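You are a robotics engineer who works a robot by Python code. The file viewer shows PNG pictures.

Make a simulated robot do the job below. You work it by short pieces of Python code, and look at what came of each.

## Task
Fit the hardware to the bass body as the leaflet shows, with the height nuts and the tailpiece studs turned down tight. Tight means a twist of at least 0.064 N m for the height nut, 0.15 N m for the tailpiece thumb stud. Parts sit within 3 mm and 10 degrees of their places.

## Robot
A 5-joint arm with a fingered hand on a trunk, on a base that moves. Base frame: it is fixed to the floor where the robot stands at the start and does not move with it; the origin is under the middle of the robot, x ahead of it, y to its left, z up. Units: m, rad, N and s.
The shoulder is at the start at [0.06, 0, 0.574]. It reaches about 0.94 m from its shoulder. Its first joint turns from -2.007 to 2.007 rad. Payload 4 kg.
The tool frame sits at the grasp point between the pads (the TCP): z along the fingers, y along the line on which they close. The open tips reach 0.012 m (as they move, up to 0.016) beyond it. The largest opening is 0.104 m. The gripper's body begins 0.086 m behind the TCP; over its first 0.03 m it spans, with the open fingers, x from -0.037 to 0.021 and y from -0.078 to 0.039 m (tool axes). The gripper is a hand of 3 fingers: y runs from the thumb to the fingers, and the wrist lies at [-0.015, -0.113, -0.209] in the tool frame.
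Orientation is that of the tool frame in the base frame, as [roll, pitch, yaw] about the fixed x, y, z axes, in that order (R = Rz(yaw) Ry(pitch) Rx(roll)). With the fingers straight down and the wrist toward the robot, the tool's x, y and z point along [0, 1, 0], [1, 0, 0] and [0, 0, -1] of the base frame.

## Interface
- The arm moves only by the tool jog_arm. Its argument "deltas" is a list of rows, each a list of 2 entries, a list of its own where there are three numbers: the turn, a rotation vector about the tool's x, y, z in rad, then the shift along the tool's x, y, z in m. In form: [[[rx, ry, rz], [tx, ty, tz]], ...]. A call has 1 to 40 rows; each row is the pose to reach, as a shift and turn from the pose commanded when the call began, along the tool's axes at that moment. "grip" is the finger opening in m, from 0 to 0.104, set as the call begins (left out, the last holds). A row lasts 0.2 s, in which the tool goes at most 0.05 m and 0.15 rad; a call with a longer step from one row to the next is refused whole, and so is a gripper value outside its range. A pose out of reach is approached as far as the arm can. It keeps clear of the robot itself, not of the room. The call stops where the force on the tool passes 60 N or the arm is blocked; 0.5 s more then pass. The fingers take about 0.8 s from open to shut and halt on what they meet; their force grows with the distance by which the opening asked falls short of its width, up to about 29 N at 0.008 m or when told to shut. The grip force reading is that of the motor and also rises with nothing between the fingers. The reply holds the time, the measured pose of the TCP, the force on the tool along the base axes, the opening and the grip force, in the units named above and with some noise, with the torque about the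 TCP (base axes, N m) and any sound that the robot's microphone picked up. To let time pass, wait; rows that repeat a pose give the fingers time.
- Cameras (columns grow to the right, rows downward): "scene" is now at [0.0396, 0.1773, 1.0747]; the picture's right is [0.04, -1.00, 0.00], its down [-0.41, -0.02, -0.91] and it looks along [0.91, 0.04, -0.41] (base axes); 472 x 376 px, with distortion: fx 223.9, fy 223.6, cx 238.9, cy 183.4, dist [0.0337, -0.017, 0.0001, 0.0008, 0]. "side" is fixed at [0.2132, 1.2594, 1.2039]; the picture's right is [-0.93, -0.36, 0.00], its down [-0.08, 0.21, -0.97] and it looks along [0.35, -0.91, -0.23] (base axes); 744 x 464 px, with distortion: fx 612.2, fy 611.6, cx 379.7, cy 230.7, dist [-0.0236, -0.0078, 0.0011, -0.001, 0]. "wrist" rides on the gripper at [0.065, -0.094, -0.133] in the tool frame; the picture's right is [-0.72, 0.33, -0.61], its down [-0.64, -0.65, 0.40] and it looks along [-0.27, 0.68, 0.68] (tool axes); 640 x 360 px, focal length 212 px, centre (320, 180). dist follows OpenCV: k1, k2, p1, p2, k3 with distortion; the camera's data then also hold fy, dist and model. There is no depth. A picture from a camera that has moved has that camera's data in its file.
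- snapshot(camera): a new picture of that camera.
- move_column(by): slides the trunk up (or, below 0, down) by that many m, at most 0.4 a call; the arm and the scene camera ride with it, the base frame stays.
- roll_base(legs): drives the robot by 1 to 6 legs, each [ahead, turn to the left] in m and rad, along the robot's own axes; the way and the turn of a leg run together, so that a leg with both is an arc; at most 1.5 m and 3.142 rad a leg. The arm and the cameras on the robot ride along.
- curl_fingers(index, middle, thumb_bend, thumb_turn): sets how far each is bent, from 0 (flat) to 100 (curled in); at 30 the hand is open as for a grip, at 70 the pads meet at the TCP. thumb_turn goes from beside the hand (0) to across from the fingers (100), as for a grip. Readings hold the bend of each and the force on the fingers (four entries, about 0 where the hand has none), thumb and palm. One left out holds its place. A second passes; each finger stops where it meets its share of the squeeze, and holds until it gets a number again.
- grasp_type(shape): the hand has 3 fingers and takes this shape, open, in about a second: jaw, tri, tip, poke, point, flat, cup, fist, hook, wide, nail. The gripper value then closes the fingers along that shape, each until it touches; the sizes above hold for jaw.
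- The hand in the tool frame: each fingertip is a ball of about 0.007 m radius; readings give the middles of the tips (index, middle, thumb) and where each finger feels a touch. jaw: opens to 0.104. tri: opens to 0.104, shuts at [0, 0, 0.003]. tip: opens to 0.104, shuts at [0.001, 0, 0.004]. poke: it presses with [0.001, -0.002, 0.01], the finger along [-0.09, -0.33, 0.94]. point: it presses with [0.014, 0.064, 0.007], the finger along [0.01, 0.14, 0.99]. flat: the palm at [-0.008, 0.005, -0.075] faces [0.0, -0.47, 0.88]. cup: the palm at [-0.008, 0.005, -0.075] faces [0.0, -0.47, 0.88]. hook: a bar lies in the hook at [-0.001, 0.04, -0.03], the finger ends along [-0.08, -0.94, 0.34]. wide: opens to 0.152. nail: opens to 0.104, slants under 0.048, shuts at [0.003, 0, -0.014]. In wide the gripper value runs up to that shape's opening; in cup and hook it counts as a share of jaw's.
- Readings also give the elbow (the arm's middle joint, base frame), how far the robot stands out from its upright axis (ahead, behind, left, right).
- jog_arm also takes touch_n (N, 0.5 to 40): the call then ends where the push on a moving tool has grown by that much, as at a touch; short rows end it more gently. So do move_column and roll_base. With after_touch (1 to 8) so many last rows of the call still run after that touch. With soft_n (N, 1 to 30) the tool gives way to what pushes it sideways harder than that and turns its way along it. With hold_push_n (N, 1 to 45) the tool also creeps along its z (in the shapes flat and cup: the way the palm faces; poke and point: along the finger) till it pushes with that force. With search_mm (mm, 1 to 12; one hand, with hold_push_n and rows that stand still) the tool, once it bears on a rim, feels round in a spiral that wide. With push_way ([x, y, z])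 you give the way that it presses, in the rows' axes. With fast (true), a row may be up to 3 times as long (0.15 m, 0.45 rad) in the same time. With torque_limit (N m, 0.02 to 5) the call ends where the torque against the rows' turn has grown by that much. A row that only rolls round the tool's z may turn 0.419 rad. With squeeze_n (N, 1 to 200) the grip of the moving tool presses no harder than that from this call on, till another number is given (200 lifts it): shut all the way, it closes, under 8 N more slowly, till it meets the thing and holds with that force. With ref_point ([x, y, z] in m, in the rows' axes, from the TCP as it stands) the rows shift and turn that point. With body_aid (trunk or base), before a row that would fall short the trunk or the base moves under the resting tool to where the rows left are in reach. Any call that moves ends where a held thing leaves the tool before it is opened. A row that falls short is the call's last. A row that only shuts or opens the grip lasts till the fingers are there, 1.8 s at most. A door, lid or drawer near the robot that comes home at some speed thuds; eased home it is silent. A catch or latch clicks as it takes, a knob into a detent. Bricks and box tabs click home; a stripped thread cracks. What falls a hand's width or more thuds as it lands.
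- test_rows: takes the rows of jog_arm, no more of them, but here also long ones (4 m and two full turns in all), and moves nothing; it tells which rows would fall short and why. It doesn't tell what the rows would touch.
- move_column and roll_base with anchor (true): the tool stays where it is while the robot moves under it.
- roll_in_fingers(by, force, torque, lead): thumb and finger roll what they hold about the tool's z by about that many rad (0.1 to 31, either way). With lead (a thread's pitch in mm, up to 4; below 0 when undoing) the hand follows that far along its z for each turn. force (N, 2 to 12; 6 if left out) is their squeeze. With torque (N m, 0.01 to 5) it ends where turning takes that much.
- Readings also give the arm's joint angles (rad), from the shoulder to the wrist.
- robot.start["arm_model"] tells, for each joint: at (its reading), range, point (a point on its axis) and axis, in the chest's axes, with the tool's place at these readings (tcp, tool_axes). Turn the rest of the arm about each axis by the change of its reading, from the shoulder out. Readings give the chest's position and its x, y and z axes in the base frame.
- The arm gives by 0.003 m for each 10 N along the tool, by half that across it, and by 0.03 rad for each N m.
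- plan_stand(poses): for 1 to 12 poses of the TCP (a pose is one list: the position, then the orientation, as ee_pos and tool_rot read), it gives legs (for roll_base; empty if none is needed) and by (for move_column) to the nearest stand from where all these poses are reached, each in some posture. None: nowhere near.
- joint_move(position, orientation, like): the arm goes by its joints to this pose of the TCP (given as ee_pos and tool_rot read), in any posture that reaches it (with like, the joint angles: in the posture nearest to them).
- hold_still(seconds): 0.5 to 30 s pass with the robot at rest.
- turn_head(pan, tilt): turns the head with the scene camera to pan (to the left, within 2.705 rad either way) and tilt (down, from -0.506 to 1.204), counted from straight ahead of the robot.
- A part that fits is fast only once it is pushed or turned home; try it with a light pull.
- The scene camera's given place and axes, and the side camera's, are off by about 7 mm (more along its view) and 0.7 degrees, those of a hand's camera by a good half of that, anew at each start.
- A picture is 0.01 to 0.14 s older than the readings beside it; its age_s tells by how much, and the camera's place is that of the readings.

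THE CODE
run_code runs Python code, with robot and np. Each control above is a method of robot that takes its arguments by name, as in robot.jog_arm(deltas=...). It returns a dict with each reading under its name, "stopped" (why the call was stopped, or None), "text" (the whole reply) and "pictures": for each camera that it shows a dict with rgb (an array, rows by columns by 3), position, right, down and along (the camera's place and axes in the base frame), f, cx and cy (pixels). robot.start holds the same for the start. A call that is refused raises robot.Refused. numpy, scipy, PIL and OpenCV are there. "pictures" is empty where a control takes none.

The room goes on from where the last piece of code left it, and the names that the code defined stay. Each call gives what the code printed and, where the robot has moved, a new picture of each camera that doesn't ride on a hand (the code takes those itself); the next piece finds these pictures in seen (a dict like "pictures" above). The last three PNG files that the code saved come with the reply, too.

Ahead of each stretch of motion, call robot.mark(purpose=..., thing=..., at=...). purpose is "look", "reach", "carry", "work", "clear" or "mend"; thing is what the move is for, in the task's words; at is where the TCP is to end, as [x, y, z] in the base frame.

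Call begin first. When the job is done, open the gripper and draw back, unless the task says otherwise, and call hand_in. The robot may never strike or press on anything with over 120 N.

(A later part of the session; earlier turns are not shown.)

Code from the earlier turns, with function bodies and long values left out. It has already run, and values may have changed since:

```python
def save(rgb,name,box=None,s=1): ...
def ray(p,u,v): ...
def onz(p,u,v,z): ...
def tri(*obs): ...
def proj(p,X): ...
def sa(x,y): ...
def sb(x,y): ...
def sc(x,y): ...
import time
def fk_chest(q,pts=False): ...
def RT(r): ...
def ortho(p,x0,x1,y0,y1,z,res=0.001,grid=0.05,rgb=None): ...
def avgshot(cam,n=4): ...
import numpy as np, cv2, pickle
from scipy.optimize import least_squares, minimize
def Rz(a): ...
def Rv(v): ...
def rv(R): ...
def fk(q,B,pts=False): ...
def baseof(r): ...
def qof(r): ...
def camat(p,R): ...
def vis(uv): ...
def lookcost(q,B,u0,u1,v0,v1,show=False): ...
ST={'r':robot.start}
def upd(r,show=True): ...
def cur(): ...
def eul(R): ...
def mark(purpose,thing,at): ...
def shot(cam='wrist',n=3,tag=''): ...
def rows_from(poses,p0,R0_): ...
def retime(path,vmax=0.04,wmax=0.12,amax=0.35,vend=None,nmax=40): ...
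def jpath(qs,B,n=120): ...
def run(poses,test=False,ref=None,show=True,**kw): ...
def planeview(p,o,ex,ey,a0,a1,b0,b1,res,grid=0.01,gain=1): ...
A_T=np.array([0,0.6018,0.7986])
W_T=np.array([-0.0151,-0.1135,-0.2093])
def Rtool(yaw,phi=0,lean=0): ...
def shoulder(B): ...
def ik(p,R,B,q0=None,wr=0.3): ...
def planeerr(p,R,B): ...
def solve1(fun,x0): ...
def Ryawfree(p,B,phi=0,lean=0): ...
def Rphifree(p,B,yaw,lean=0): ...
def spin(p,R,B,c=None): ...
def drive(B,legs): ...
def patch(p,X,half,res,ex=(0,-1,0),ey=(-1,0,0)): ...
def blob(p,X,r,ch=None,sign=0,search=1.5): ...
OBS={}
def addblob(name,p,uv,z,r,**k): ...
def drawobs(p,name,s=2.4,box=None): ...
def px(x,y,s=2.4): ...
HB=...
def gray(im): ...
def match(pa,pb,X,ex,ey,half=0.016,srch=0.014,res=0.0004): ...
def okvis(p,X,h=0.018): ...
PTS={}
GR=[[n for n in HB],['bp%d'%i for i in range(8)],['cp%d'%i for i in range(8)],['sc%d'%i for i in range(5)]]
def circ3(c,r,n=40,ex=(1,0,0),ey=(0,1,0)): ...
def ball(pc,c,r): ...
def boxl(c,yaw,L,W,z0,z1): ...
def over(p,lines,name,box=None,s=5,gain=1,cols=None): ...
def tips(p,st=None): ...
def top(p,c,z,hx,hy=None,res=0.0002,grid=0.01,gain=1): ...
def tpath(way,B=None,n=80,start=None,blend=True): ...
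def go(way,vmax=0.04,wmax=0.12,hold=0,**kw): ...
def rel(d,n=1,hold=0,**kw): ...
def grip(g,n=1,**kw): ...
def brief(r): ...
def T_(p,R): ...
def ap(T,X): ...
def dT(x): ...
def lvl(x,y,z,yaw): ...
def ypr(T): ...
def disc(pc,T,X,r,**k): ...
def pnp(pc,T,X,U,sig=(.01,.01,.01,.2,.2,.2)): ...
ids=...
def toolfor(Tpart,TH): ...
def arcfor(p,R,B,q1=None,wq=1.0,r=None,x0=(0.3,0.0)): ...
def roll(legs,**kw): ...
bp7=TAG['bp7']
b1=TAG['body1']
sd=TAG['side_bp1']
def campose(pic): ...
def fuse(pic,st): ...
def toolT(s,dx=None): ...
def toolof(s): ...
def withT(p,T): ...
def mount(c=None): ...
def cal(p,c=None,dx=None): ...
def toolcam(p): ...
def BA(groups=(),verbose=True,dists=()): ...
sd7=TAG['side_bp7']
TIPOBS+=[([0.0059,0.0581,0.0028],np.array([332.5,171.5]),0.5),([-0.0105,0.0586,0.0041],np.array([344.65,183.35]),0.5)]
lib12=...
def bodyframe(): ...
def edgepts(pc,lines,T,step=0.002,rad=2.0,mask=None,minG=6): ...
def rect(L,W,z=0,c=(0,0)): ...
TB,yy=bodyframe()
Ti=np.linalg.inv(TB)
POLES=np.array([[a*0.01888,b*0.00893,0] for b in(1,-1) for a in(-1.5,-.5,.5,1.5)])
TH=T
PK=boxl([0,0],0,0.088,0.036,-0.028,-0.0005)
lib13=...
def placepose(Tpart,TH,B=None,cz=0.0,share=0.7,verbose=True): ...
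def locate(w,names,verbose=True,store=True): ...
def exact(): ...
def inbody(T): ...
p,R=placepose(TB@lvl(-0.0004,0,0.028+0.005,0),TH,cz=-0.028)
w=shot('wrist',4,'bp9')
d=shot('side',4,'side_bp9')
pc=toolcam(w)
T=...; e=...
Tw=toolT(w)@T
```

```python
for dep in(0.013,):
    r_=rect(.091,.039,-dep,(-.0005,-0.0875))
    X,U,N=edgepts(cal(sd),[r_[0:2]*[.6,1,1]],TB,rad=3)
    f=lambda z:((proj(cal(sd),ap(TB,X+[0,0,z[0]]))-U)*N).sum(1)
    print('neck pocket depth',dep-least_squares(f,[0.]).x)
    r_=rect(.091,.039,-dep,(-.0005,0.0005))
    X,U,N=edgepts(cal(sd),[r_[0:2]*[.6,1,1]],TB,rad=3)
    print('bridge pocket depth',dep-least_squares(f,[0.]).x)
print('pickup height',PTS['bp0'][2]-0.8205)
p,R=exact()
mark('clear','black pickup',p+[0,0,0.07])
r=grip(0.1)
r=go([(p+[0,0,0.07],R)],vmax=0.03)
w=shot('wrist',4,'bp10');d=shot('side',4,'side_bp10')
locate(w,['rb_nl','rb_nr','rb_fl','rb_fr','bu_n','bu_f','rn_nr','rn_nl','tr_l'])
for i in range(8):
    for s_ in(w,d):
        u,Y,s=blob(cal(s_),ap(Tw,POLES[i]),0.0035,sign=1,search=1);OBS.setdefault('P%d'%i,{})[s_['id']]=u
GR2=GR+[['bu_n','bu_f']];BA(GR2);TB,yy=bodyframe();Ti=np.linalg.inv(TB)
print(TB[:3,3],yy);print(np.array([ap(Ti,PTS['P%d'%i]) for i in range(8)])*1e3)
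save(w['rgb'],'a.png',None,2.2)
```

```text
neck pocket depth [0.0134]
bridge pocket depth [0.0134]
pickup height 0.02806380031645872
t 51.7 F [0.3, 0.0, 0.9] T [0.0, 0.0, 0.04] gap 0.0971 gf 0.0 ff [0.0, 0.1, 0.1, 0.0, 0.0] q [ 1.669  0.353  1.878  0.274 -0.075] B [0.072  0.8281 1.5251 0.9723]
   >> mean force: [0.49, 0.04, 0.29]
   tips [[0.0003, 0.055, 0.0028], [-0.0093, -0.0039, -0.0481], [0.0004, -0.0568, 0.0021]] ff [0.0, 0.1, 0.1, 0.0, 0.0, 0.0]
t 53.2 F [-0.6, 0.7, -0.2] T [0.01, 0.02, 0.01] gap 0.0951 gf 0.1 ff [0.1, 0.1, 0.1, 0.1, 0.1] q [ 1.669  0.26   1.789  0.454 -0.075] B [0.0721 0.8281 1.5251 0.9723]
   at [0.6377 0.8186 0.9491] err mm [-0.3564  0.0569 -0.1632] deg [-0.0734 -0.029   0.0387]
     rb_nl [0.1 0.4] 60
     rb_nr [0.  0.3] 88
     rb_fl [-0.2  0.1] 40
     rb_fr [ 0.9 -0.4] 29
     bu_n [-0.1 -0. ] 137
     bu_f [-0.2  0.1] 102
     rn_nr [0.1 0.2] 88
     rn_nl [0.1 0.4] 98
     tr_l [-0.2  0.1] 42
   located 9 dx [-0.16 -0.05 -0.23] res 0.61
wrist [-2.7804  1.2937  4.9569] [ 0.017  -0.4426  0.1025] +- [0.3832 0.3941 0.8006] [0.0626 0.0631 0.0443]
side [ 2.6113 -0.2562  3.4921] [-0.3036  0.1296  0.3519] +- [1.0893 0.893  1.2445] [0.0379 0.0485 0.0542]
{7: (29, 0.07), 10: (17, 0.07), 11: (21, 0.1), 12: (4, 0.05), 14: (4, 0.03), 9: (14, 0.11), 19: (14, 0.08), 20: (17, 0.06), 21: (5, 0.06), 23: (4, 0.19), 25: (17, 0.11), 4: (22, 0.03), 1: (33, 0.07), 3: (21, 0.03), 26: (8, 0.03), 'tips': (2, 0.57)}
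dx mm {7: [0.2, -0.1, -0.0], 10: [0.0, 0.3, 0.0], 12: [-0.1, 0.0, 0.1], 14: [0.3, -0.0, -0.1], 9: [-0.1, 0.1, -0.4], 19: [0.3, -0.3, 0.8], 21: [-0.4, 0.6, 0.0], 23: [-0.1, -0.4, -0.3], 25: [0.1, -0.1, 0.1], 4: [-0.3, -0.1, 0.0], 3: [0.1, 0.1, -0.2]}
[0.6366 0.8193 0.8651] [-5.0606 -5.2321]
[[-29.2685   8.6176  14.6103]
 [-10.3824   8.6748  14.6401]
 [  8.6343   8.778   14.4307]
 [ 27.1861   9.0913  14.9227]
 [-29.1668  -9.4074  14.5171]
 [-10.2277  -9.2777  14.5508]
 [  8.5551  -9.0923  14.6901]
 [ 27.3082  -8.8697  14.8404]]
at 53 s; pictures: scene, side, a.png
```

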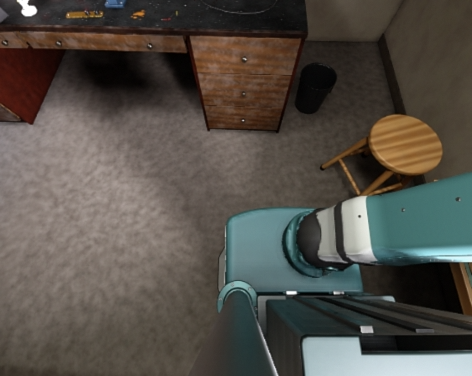

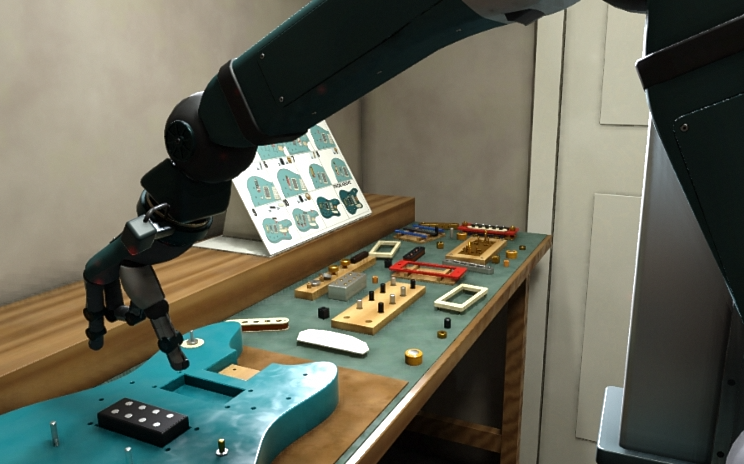

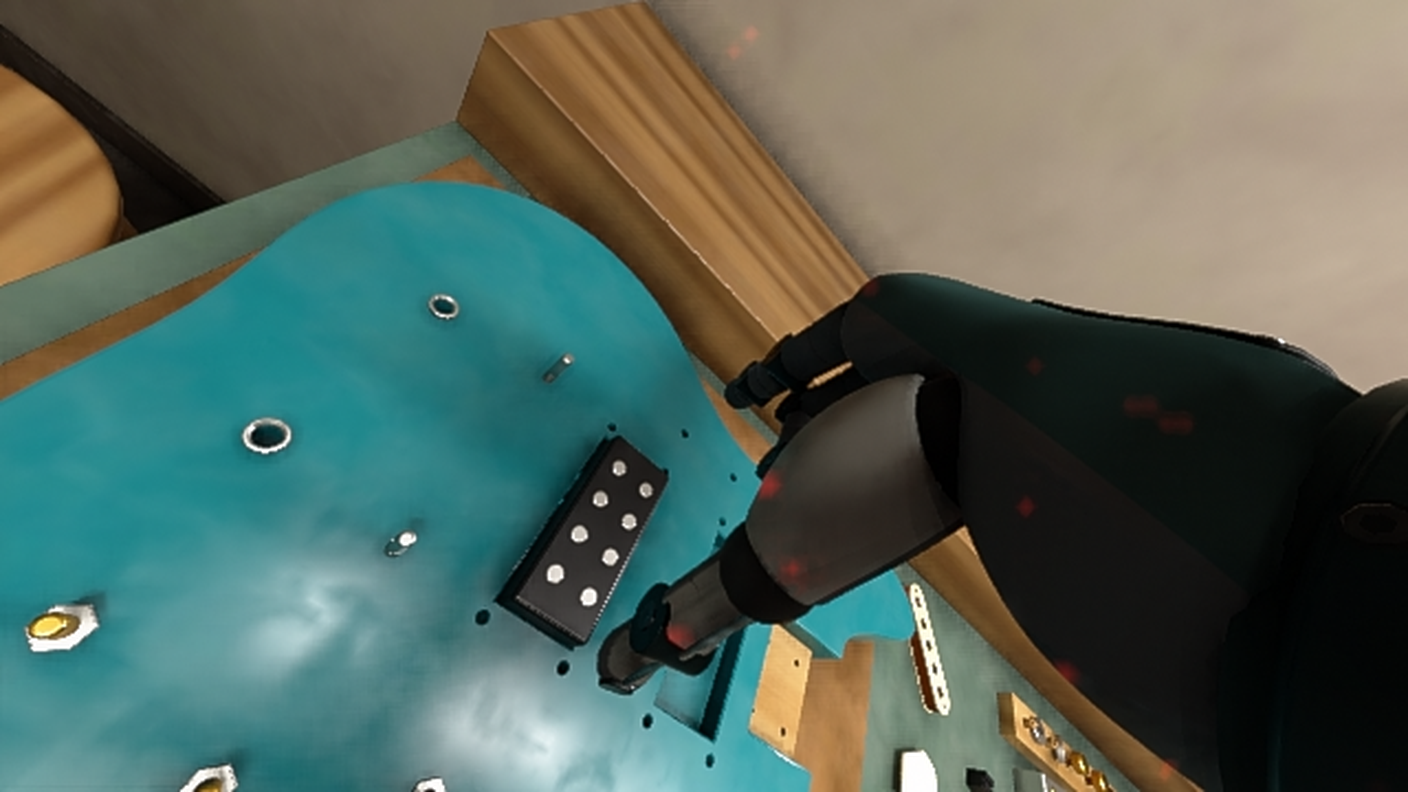

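```python
lib14=r'''
def tabx(y): return 0.4335+(y-0.727)*0.087
def tabledist(P):
    P=np.atleast_2d(P);dx=(tabx(P[:,1])-P[:,0])*0.996;dy=P[:,1]-1.055+(P[:,0]-0.46)*0.087
    return np.where((dx>0)&(dy>0),np.hypot(dx,dy),np.maximum(dx,dy))
FOOT=np.array([[.19,-.06],[.17,-.12],[.19,.1],[.17,.22],[-.1,.23],[-.25,.14],[-.25,-.14],[-.03,-.14]])
POSTS=np.array([[.51,1.01,.04],[.62,1.0,.03],[.40,-.32,.04],[.52,-.33,.03],[.57,1.174,.02],[.48,1.48,.02],[.52,1.33,.02],[-.52,.16,.04]])
def baseclear(B):
    c,s=np.cos(B[2]),np.sin(B[2]);F=FOOT@np.array([[c,s],[-s,c]])+B[:2]
    d1=tabledist(F).min()-0.03
    d2=(np.linalg.norm(POSTS[:,:2]-B[:2],axis=1)-POSTS[:,2]).min()-0.33-0.03
    d3=B[1]-(-0.40-0.087*B[0])-0.33-0.03
    d4=np.hypot(max(B[0]+0.48,0),max(B[1]-0.23,0))-0.33
    d5=1.9-B[1]-0.35
    return min(d1,d2,d3,d4,d5)
def sweep(B,legs,n=8):
    out=[]
    for d,t in legs:
        out+=[drive(B,[[d*a,t*a]]) for a in np.linspace(0,1,n+1)[1:]];B=out[-1]
    return out
def handclear(p):
    """room round the TCP in plan view, for a hand above z 0.93: leaflet and walls"""
    dl=np.hypot(max(0,0.79+0.085*(p[1]-0.31)-p[0]),max(0,p[1]-0.32,-0.11-p[1]))-0.075
    return min(dl,p[1]+0.40+0.087*p[0]-0.12,1.0+0.087*p[1]-p[0]-0.15)
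def standinfo(p,R,B):
    w=p+R@W_T;d=w[:2]-shoulder(B);a=-((np.arctan2(d[1],d[0])-B[2]+np.pi)%(2*np.pi)-np.pi)
    return a,np.hypot(np.linalg.norm(d),w[2]-B[3])
def legcost(legs): return sum(np.hypot(d,0.33*t)+0.12 for d,t in legs)
def planbase(p,R,B=None,nlegs=(1,2),tries=10,free=False,extra=None,rmax=0.655,rmin=0.36,q1max=1.88,seed=0,show=3):
    B=baseof(ST['r']) if B is None else B;rg=np.random.default_rng(seed);res=[]
    def fin(x): return drive(B,x.reshape(-1,2))
    def ineq(x):
        B1=fin(x);a,r=standinfo(p,R,B1)
        return np.r_[[baseclear(b) for b in sweep(B,x.reshape(-1,2),5)],q1max-a,q1max*.9+a,rmax-r,r-rmin,extra(B1) if extra else []]
    cons=[dict(type='ineq',fun=ineq)]+([] if free else [dict(type='eq',fun=lambda x:planeerr(p,R,fin(x)))])
    for n in nlegs:
        for k in range(tries):
            x0=np.c_[rg.uniform(-.6,.6,n),rg.uniform(-.8,.8,n)].ravel()
            o=minimize(lambda x:sum(np.sqrt(d*d+(0.33*t)**2+1e-4)+0.12 for d,t in x.reshape(-1,2)),x0,method='SLSQP',constraints=cons,options=dict(maxiter=60))
            if ineq(o.x).min()>-1e-3 and(free or abs(planeerr(p,R,fin(o.x)))<1e-4):
                if not any(abs(o.fun-f)<2e-3 for f,_ in res): res.append((o.fun,o.x.reshape(-1,2)))
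    res.sort(key=lambda a:a[0])
    for f,l in res[:show]:
        B1=drive(B,l);print('  cost %.2f'%f,l.round(3).tolist(),'B',B1[:2].round(3),round(np.degrees(B1[2])),'q1,r',np.round(standinfo(p,R,B1),2),'clear',round(min(baseclear(b) for b in sweep(B,l)),3))
    return [l for f,l in res]
'''
exec(lib14)
C=np.array([PTS['cp%d'%i] for i in range(8)]);cc=C.mean(0);dv=(C[[0,1]]-C[[6,7]]).mean(0);cy=np.arctan2(dv[1],dv[0]);print(cc,np.degrees(cy))
B=baseof(ST['r']);t0=time.time()
for ph in(-24,-30,-36):
    R=Rtool(cy-np.pi/2,np.radians(ph));pg=cc-[0,0,0.005]-R@np.array([0,0,0.008])
    a=R@A_T;print('phi',ph,'plane',np.degrees(np.arctan2(a[1],a[0])))
    L=planbase(pg,R,B,tries=5,show=1)
    B1=drive(B,L[0]);THc=np.linalg.inv(T_(pg,R))@lvl(*cc,cy)
    p2,R2=toolfor(TB@lvl(0,-0.088,0.0146,np.pi),THc);a=R2@A_T;print('   place plane',np.degrees(np.arctan2(a[1],a[0])))
    planbase(p2,R2,B1,tries=5,show=2)
print(time.time()-t0)
```

```text
[0.6547 0.2566 0.8485] 87.32202822836854
phi -24 plane -31.035803934567266
  cost 0.38 [[-0.255, -0.187]] B [0.037 0.575] 77 q1,r [1.88 0.58] clear 0.089
   place plane 56.49582240701783
  cost 1.41 [[0.22, 0.8], [-0.796, -0.67]] B [0.181 0.027] 84 q1,r [0.48 0.66] clear -0.002
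phi -30 plane -36.24262246903276
  cost 0.32 [[-0.174, -0.278]] B [0.04  0.657] 71 q1,r [1.88 0.61] clear 0.084
   place plane 51.289003872552335
  cost 0.92 [[-0.231, 0.604], [-0.379, -0.043]] B [0.132 0.064] 104 q1,r [0.91 0.65] clear -0.0
phi -36 plane -40.63227974549827
  cost 0.28 [[-0.103, -0.354]] B [0.05  0.729] 67 q1,r [1.88 0.63] clear 0.08
   place plane 46.89934659608683
  cost 0.92 [[-0.209, 0.584], [-0.39, 0.136]] B [0.125 0.147] 108 q1,r [1.07 0.59] clear 0.0
  cost 1.48 [[-0.567, 0.188], [0.326, -1.785]] B [0.133 0.317] -24 q1,r [-1.24  0.47] clear 0.0
8.436204433441162
at 53 s; pictures: none, as the robot has not moved
```

```python
R=Rtool(cy-np.pi/2,np.radians(-30));pg=cc-[0,0,0.0055]-R@np.array([0,0,0.008])
L=planbase(pg,R,tries=4,nlegs=(1,),show=1,q1max=1.86)
mark('reach','chrome pickup',pg)
r=roll(L[0])
B=baseof(r);R,ph=Rphifree(pg,B,cy-np.pi/2);print(np.degrees(ph));pg=cc-[0,0,0.0055]-R@np.array([0,0,0.008])
r=go([(pg+[0,0.02,0.075],R),(pg+[0,0,0.045],R)],grip=0.048);print(r['fingertips'])
w=shot('wrist',4,'cp1');d=shot('side',3,'side_cp1')
over(w,[ball(cal(w),x,0.007) for x in tips(w)]+boxl(cc,cy,0.088,0.036,0.8205,0.848),'a.png',(100,60,460,360),4,1.3)
```

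```text
cost 0.32 [[-0.174, -0.298]] B [0.039 0.658] 70 q1,r [1.86 0.61] clear 0.084
t 55.0 F [0.0, 0.7, 0.6] T [0.0, -0.01, 0.0] gap 0.0951 gf 0.1 ff [0.1, 0.0, 0.0, 0.0, 0.1] q [ 1.67   0.262  1.789  0.454 -0.075] B [0.0385 0.6567 1.2256 0.9724]
   base err mm [-0.074  -1.2371] deg -0.10699654040666981 tcp [0.576  0.4817 0.9489]
-29.90952546788216
t 57.5 F [-0.2, 0.0, -0.2] T [0.03, 0.01, -0.01] gap 0.0475 gf 0.1 ff [0.1, 0.0, 0.0, 0.0, 0.1] q [ 1.857  0.773  1.199  0.367 -0.763] B [0.0385 0.6566 1.2249 0.9724]
   at [0.6556 0.2593 0.8952] err mm [ 0.7282 -1.2864  0.3094] deg [ 0.1095  0.167  -0.1089]
[[-0.0001, 0.0309, 0.0034], [-0.0092, -0.004, -0.047], [0.0006, -0.0314, 0.0028]]
at 57 s; pictures: scene, side, a.png
```

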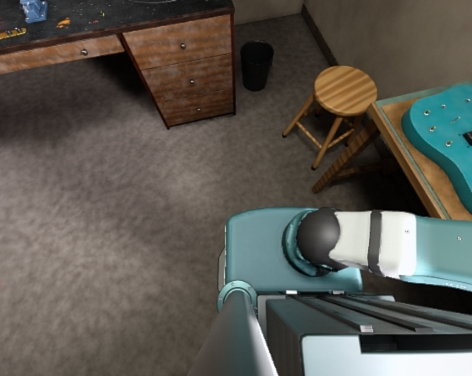

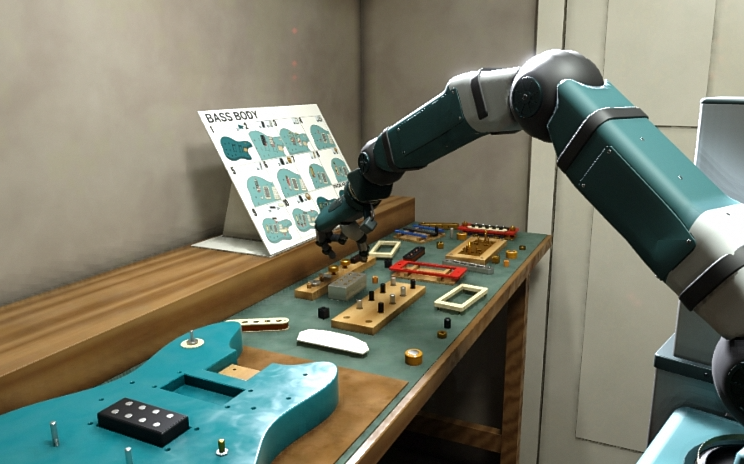

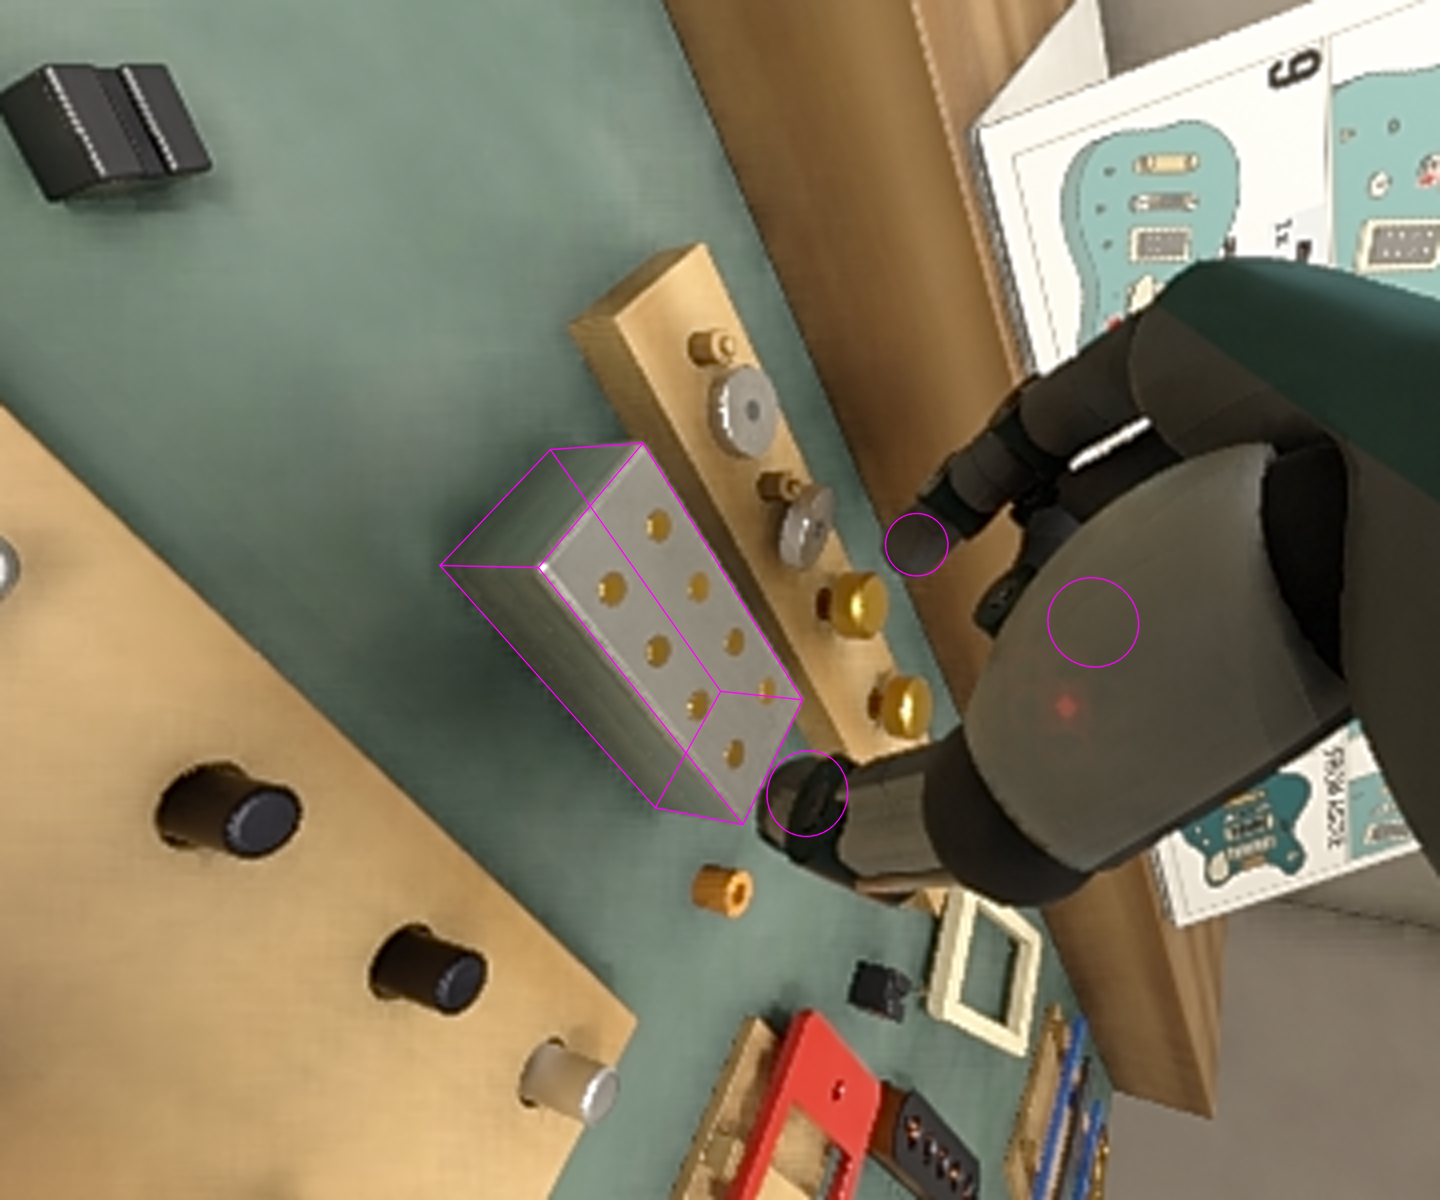

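```python
for i in range(8):
    u,Y,s=blob(cal(w),PTS['cp%d'%i],0.0033,sign=1,ch=(1,0,-1),search=.8);OBS['cp%d'%i][w['id']]=u
BA(GR2);TB,yy=bodyframe();Ti=np.linalg.inv(TB);ST['fix']=(ST['r']['t'],toolof(w))
C=np.array([PTS['cp%d'%i] for i in range(8)]);cc=C.mean(0);dv=(C[[0,1]]-C[[6,7]]).mean(0);cy=np.arctan2(dv[1],dv[0]);print(cc,np.degrees(cy))
B=baseof(ST['r']);R,ph=Rphifree(pg,B,cy-np.pi/2);pg=cc-[0,0,0.0058]-R@np.array([0.0003,-0.0003,0.0032]);R,ph=Rphifree(pg,B,cy-np.pi/2)
mark('reach','chrome pickup',pg)
r=go([(pg+[0,0,0.02],R),(pg,R)],vmax=0.012,touch_n=4,grip=0.046)
w=shot('wrist',4,'cp2')
over(w,[ball(cal(w),x,0.007) for x in tips(w)]+boxl(cc,cy,0.088,0.036,0.8205,0.848),'a.png',(180,120,420,320),5,1.5)
```

```text
wrist [-2.8174  1.2813  5.0171] [ 0.0183 -0.4394  0.0965] +- [0.3772 0.3791 0.7177] [0.0613 0.062  0.0438]
side [ 2.5712 -0.2111  3.5326] [-0.3018  0.128   0.3494] +- [1.0876 0.8542 1.2116] [0.0376 0.0472 0.054 ]
{7: (29, 0.08), 10: (17, 0.07), 11: (21, 0.1), 12: (4, 0.05), 14: (4, 0.03), 27: (8, 0.05), 9: (14, 0.12), 19: (14, 0.08), 20: (17, 0.06), 21: (5, 0.06), 23: (4, 0.19), 25: (17, 0.11), 4: (22, 0.03), 1: (33, 0.07), 3: (21, 0.03), 26: (8, 0.03), 'tips': (2, 0.57)}
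dx mm {7: [0.3, -0.1, -0.0], 10: [-0.0, 0.3, 0.0], 12: [-0.1, 0.0, 0.1], 14: [0.3, 0.0, -0.1], 27: [0.0, -0.1, 0.1], 9: [-0.1, 0.1, -0.4], 19: [0.3, -0.3, 0.8], 21: [-0.4, 0.6, 0.0], 23: [-0.1, -0.4, -0.3], 25: [0.1, -0.1, 0.1], 4: [-0.3, -0.1, 0.0], 3: [0.2, 0.1, -0.2]}
[0.6547 0.2567 0.8485] 87.3451572749931
t 60.0 F [-0.1, 0.0, 0.0] T [0.0, 0.0, -0.01] gap 0.0466 gf 0.0 ff [0.0, 0.0, 0.1, 0.2, 0.0] q [ 1.859  0.829  1.248  0.251 -0.768] B [0.0386 0.6565 1.2249 0.9724]
   at [0.6553 0.2577 0.846 ] err mm [ 0.2517 -0.3257  0.3474] deg [-0.1533 -0.2098 -0.0191]
at 60 s; pictures: scene, side, a.png
```

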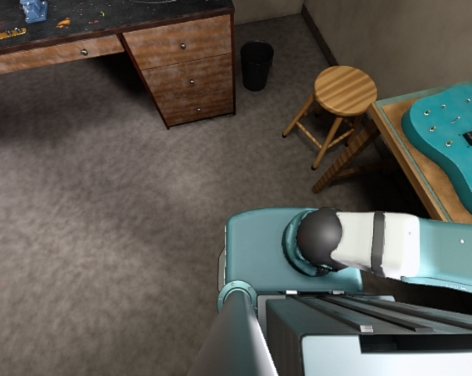

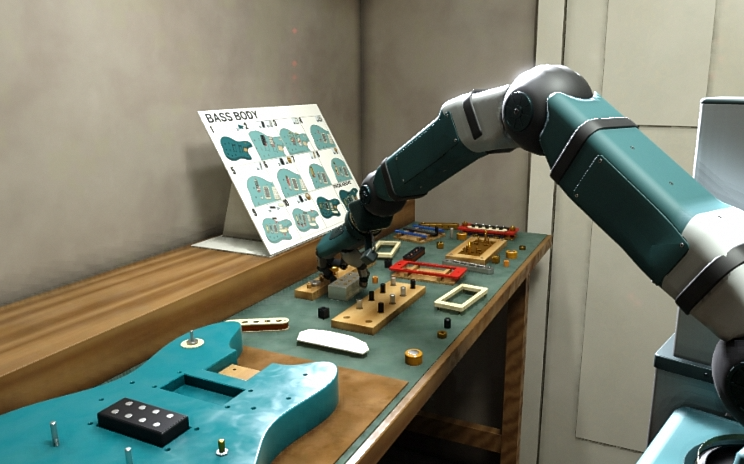

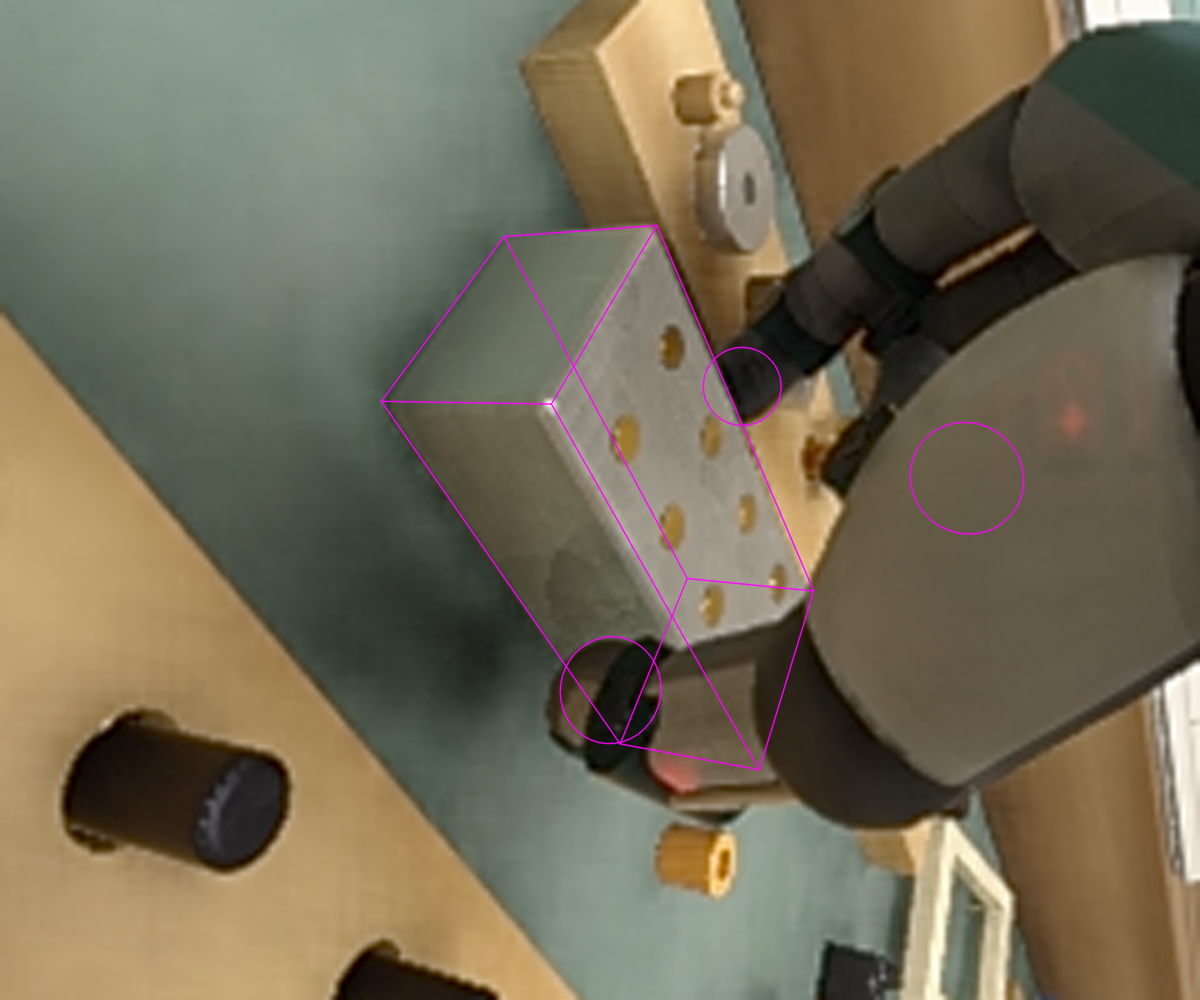

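```python
r=grip(0.0,squeeze_n=14)
p,R=exact()
THc=np.linalg.inv(toolT(w))@lvl(*cc,cy)
assert 0.03<r['finger_gap']<0.04
mark('carry','chrome pickup',p+[-0.02,0.02,0.095])
r=go([(p+[0,0,0.035],R),(p+[-0.02,0.02,0.095],R)],vmax=0.03);print(r['fingertips'])
w=shot('wrist',4,'cp3');d=shot('side',4,'side_cp3')
def polefit(w,T,ids,**k):
    pc=toolcam(w)
    for it in range(3):
        U=np.array([disc(pc,T,POLES[i],0.0033,sign=1,search=1,**k)[0] for i in ids]);T,e,s=pnp(pc,T,POLES[ids],U)
    print('   pnp',round(e,2),s[:3]*1e3,np.degrees(s[3:]));return T
T=polefit(w,THc,[1,2,3,4,5,6,7],ch=(1,0,-1))
print((np.linalg.inv(THc)@T)[:3,3]*1e3,ypr(np.linalg.inv(THc)@T));Tw=toolT(w)@T;print(ypr(Tw))
over(w,[ball(cal(w),x,0.007) for x in tips(w)]+[ap(Tw,l) for l in PK]+[ap(Tw,[x]) for x in POLES],'a.png',(220,140,400,300),6,1.5)
over(d,[ap(Tw,l) for l in PK],'b.png',(300,200,420,290),9,1.5)
```

```text
t 61.5 F [0.4, -0.1, -0.2] T [0.01, -0.04, -0.01] gap 0.0326 gf 13.6 ff [13.0, 0.0, 0.0, 0.1, 13.1] q [ 1.859  0.829  1.248  0.251 -0.768] B [0.0385 0.6565 1.2249 0.9724]
   >> mean force: [-0.08, 0.04, 0.15] | touch: [[0.0007, 0.0179, 0.0039], -, [0.0001, -0.0198, 0.0033]]
   tips [[0.0003, 0.0226, 0.0051], [-0.009, -0.0036, -0.0532], [0.0002, -0.0248, 0.0032]] ff [13.0, 0.0, 0.0, 0.1, 13.1, 0.1]
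t 63.3 F [0.0, -0.4, -2.1] T [0.03, 0.02, -0.02] gap 0.0319 gf 14.1 ff [12.7, 0.0, 0.1, 0.0, 12.7] q [ 1.854  0.635  1.306  0.387 -0.764] B [0.0386 0.6565 1.2249 0.9724]
   >> touch: [[-0.0003, 0.018, 0.0042], -, [0.0002, -0.0206, 0.002]]
   at [0.6353 0.2773 0.9409] err mm [ 0.0558 -0.2663 -0.0328] deg [ 0.0686  0.0114 -0.171 ]
[[0.0003, 0.0222, 0.0041], [-0.0092, -0.0023, -0.0585], [0.0002, -0.0248, 0.0032]]
   pnp 0.4 [2.0689 1.6017 1.3321] [0.5213 0.5269 0.3936]
[-0.4368  0.4048 -0.9884] [0.1532 0.0301 0.0006]
[87.67   -0.0386  0.0143]
at 63 s; pictures: scene, side, a.png, b.png
```

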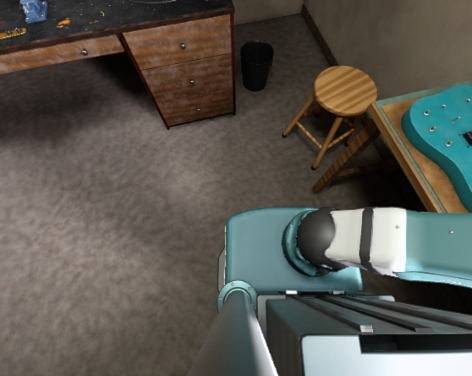

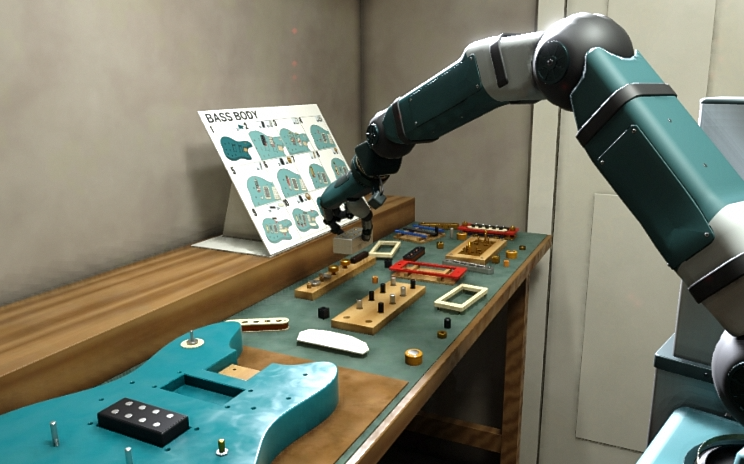

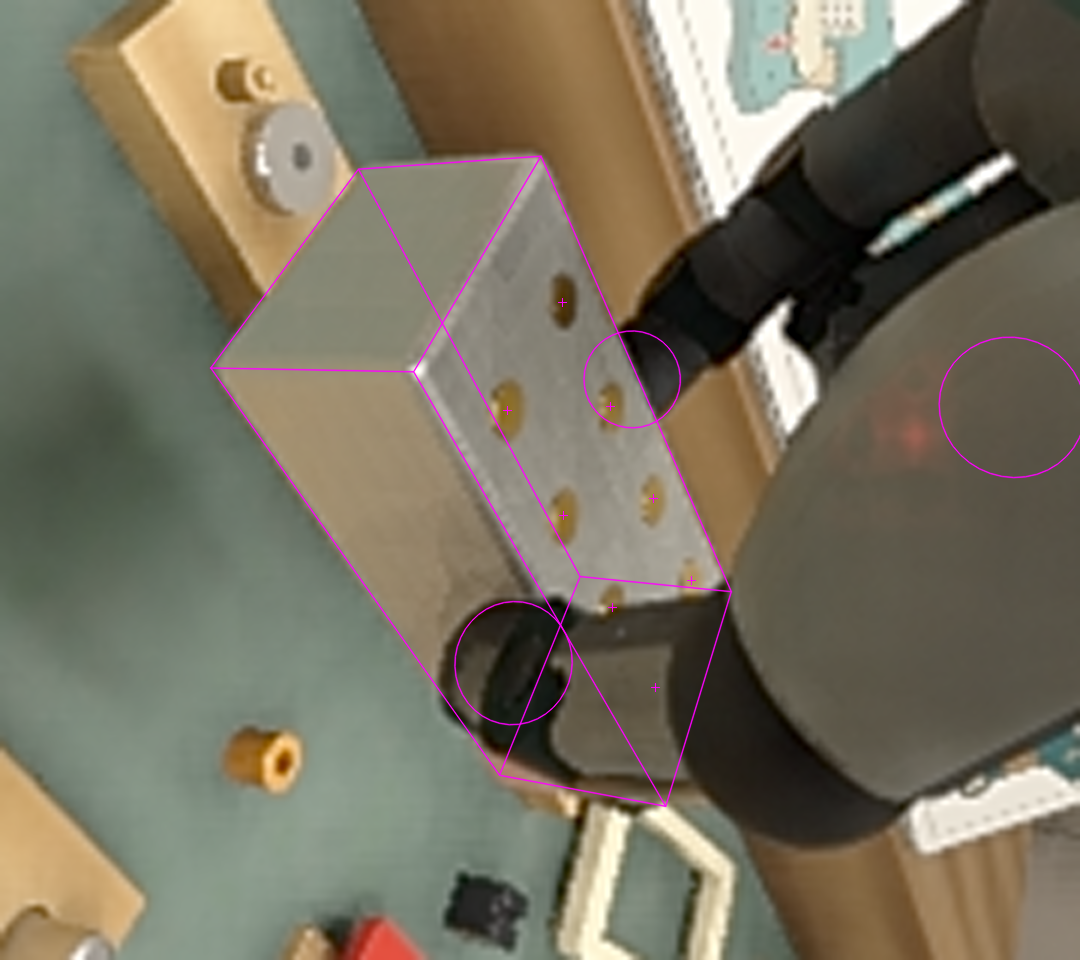

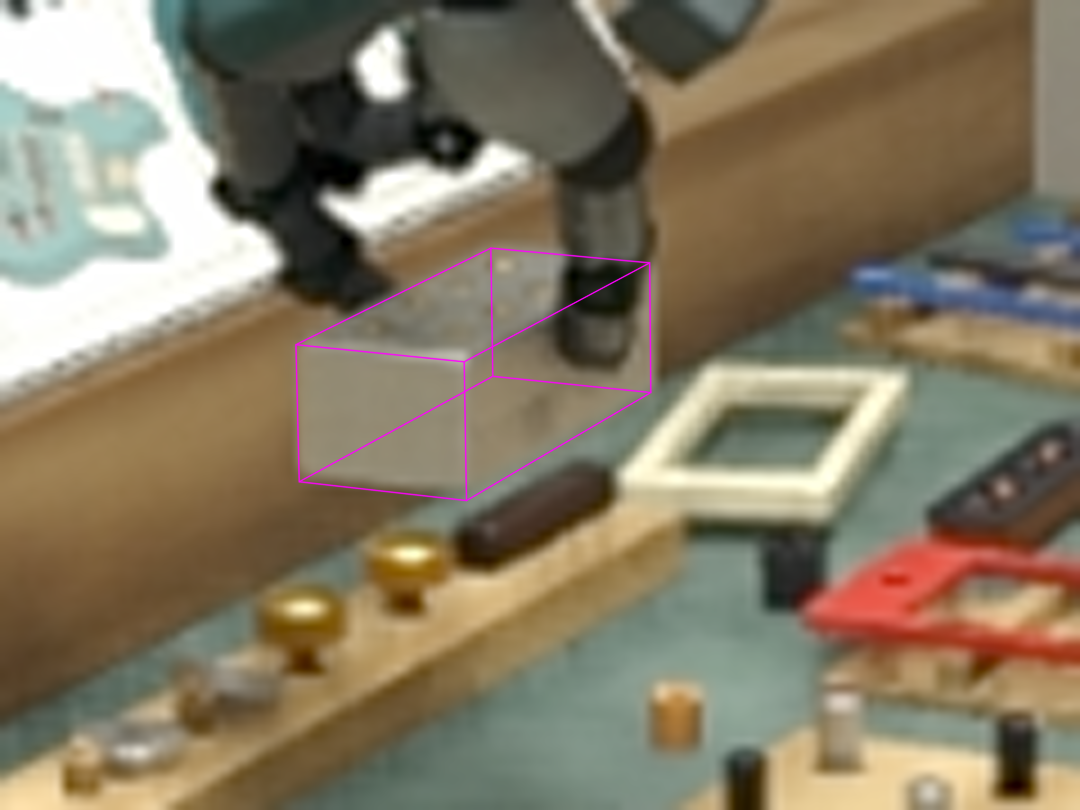

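```python
lib15=r'''
def handmask(w,grow=0.002):
    """rough mask of palm, thumb and index in a wrist picture"""
    m=np.zeros((360,640),np.uint8);pc=toolcam(w);ft=np.array(w['state']['fingertips'])
    cv2.fillPoly(m,[np.array([(385,133),(400,122),(500,138),(640,168),(640,360),(535,360),(475,312),(432,245),(420,180)])],1)
    def chain(P,R_):
        for k in range(len(P)-1):
            Q=np.vstack([proj(pc,ball(pc,P[j],R_[j]+grow)) for j in(k,k+1)]);cv2.fillConvexPoly(m,cv2.convexHull(np.round(Q).astype(np.int32)),1)
    t=ft[2];b=np.array([0.002,-0.026,-0.085]);mid=np.array([0.001,-0.046+(t[1]+0.058)*0.12,-0.05])
    chain([t,t*0.55+mid*0.45+[0,-0.002,0],mid,(mid+b)/2,b],[.0085,.0105,.011,.016,.016])
    t=ft[0];b=np.array([0.006,0.036,-0.075]);mid=(t+b)/2+[0,0.004+(0.058-t[1])*0.2,0]
    chain([t,mid,b],[.007,.009,.009])
    return m
def fitpart(views,T0,sig=(.002,.002,.002,.03,.03,.03),step=0.002,rads=(2.5,1.5,1.2),verbose=True,pts=()):
    """views: list of (camera, lines, mask, weight); T0: part pose in the cameras' frame"""
    T=T0;x=np.zeros(6)
    for rad in rads:
        E=[(pc,*edgepts(pc,L,T,step,rad,m),wt) for pc,L,m,wt in views]
        def f(x):
            Tx=T0@dT(x)
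            return np.concatenate([((proj(pc,ap(Tx,X))-U)*N).sum(1)*wt/0.5 for pc,X,U,N,wt in E if len(X)]+[(proj(pc,ap(Tx,X))-U).ravel()/0.25 for pc,X,U in pts])
        def g(x):
            e=f(x);return np.r_[np.sign(e)*np.sqrt(np.log1p(e*e)),x/np.array(sig)]
        o=least_squares(g,x,x_scale=.001);x=o.x;T=T0@dT(x)
    if verbose:
        s=np.sqrt(np.diag(np.linalg.inv(o.jac.T@o.jac)))
        print('   fit n',[len(e[1]) for e in E],'med px %.2f'%np.median(np.abs(f(x))*.5),'moved',(x[:3]*1e3).round(2),np.degrees(x[3:]).round(2),'+-',(s[:3]*1e3).round(2),np.degrees(s[3:]).round(2))
    return T
def boxedges(L,W,z0,z1,campos,c=(0,0)):
    """edges of a box that a camera at campos (part frame) sees"""
    lo=np.array([c[0]-L/2,c[1]-W/2,z0]);hi=np.array([c[0]+L/2,c[1]+W/2,z1]);out=[]
    for ax in range(3):
        o=[k for k in range(3) if k!=ax]
        for s0 in(0,1):
            for s1 in(0,1):
                v=[(campos[k]>hi[k]) if s else (campos[k]<lo[k]) for k,s in zip(o,(s0,s1))]
                if any(v):
                    a=lo.copy();a[o[0]]=(lo,hi)[s0][o[0]];a[o[1]]=(lo,hi)[s1][o[1]];b=a.copy();b[ax]=hi[ax];out.append((np.array([a,b]),all(v)))
    return out
def campart(pc,T): return ap(np.linalg.inv(T),pc['position'])
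def pathcheck(q,B,legs):
    P_=np.array([fk(q,b)[0] for b in sweep(B,legs,10)]);return min(handclear(p) for p in P_),P_
'''
exec(lib15)
m=handmask(w);im=np.clip(w['rgb'],0,255).astype(np.uint8).copy();im[m>0]=im[m>0]//2+np.array([0,0,100],np.uint8);save(im,'b.png',(200,100,500,360),3.5)
Tw0=toolT(w)@THc
V=[(cal(p),[l for l,inner in boxedges(.088,.036,-.028,-.0007,campart(cal(p),Tw0)) if not inner],mm,1) for p,mm in((w,m),(d,None))]
Tw=fitpart(V,Tw0,sig=(.0007,.0015,.0007,.015,.015,.015));THc=np.linalg.inv(toolT(w))@Tw;print(ypr(Tw),THc[:3,3])
B=baseof(ST['r']);q=qof(ST['r'])
p2,R2=toolfor(TB@lvl(-0.0005,-0.088,0.0146,np.pi),THc)
L=planbase(p2,R2,B,tries=8,nlegs=(2,),show=3,rmax=0.64)
B1=drive(B,L[0]);q1=ik(p2+[0,0,0.07],R2,B1);print(q1)
for qq in(q,q1[0]):
    c,P_=pathcheck(qq,B,L[0]);print(round(c,3),P_[::3].round(2).tolist())
```

```text
fit n [82, 116] med px 0.18 moved [0.57 1.44 0.41] [ 0.71 -0.1  -0.32] +- [0.15 0.17 0.16] [0.42 0.2  0.23]
[87.1996 -0.1674  0.723 ] [-0.0019 -0.002  -0.0023]
  cost 0.95 [[-0.229, 0.718], [-0.378, -0.193]] B [0.145 0.069] 100 q1,r [0.85 0.64] clear -0.0
  cost 1.50 [[-0.605, 0.13], [0.353, -1.674]] B [0.143 0.231] -18 q1,r [-1.22  0.53] clear 0.0
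(array([ 0.8462,  0.8456,  0.9326,  0.5394, -0.7596]), np.float64(7.936047957845225e-06), np.float64(9.692158126367339e-05))
-0.075 [[0.65, 0.3, 0.94], [0.7, 0.37, 0.94], [0.73, 0.45, 0.94], [0.74, 0.54, 0.94], [0.78, 0.39, 0.94], [0.82, 0.24, 0.94], [0.84, 0.09, 0.94]]
0.181 [[0.76, 1.02, 0.95], [0.65, 1.1, 0.95], [0.52, 1.15, 0.95], [0.39, 1.18, 0.95], [0.47, 1.05, 0.95], [0.54, 0.92, 0.95], [0.61, 0.78, 0.95]]
at 63 s; pictures: b.png
```

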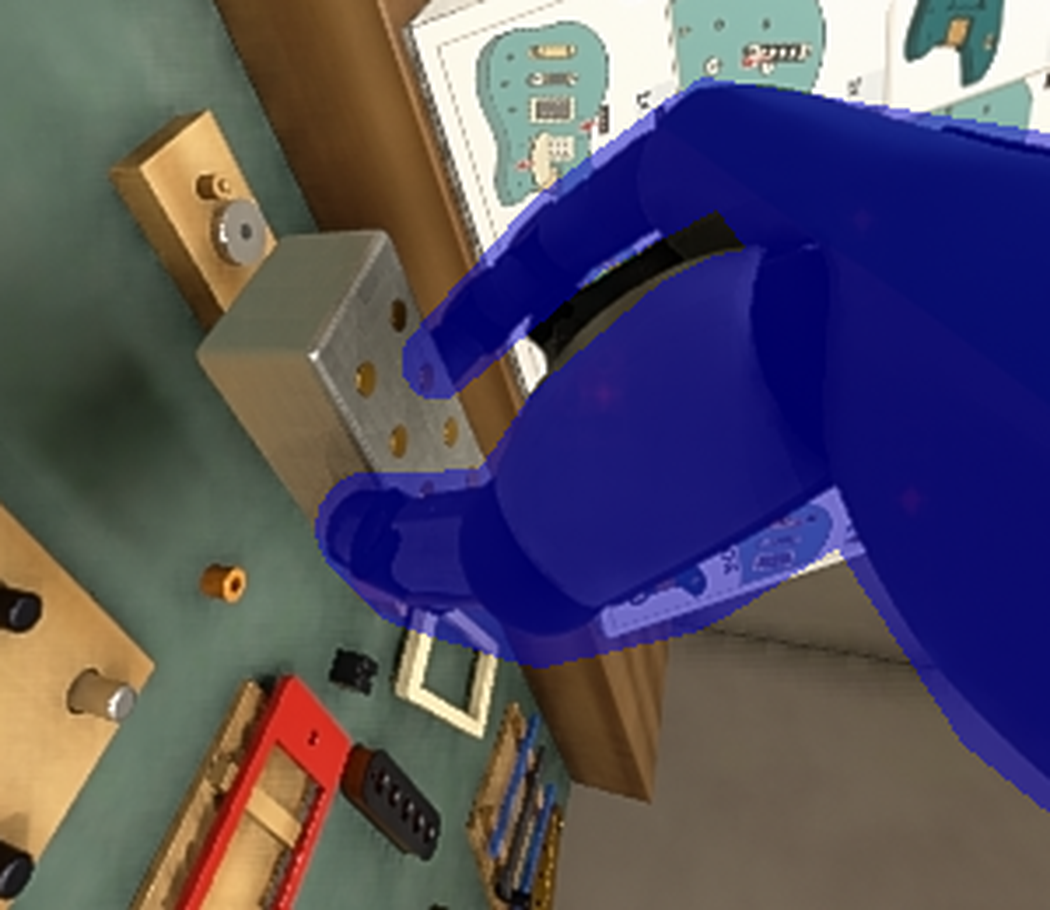

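```python
qf=ik(p2+[0,0,0.075],R2,B1)[0]
path=jpath([q,q+(qf-q)*np.array([.35,.1,.1,.1,.35])+[0,-0.02,0,0.02,0],qf],B)
print(min(handclear(p) for p,R in path),min(p[2] for p,R in path))
poses=retime(path,0.046,0.14)
mark('carry','chrome pickup',p2)
r=run(poses,ref=exact())
r=roll(L[0])
w=shot('wrist',4,'cp4');d=shot('side',4,'side_cp4')
Tw=toolT(w)@THc;print(inbody(Tw))
over(w,[ap(Tw,l) for l in PK]+[ap(TB,rect(.091,.039,0,(0,-.088)))]+[[PTS[n]] for n in HB],'a.png',(0,0,480,360),3,1.3)
```

```text
0.03750108191667616 0.9419900477077316
t 67.6 F [-0.5, 0.4, -1.6] T [0.05, -0.05, -0.01] gap 0.0321 gf 14.3 ff [13.3, 0.1, 0.1, 0.0, 13.2] q [ 0.843  0.831  0.946  0.541 -0.756] B [0.0386 0.6566 1.2249 0.9724]
   >> touch: [[-0.0004, 0.018, 0.0039], -, [-0.0018, -0.0203, 0.0029]]
   err mm [-1.7562  1.6212 -1.8371] rot deg [0.2778 0.0626 0.199 ]
t 71.7 F [1.2, -0.5, -0.6] T [0.03, 0.04, 0.05] gap 0.0318 gf 13.8 ff [13.1, 0.1, 0.0, 0.0, 13.2] q [ 0.843  0.831  0.948  0.539 -0.756] B [0.1441 0.0743 1.7447 0.9719]
   >> touch: [[-0.0006, 0.019, 0.0037], -, [-0.0002, -0.0185, 0.003]]
   base err mm [-0.4262  5.535 ] deg -0.3129247983001449 tcp [0.6277 0.7354 0.9503]
xyz [ -0.94 -86.44  88.18] ypr [179.73  -0.15  -0.11]
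at 72 s; pictures: scene, side, a.png
```

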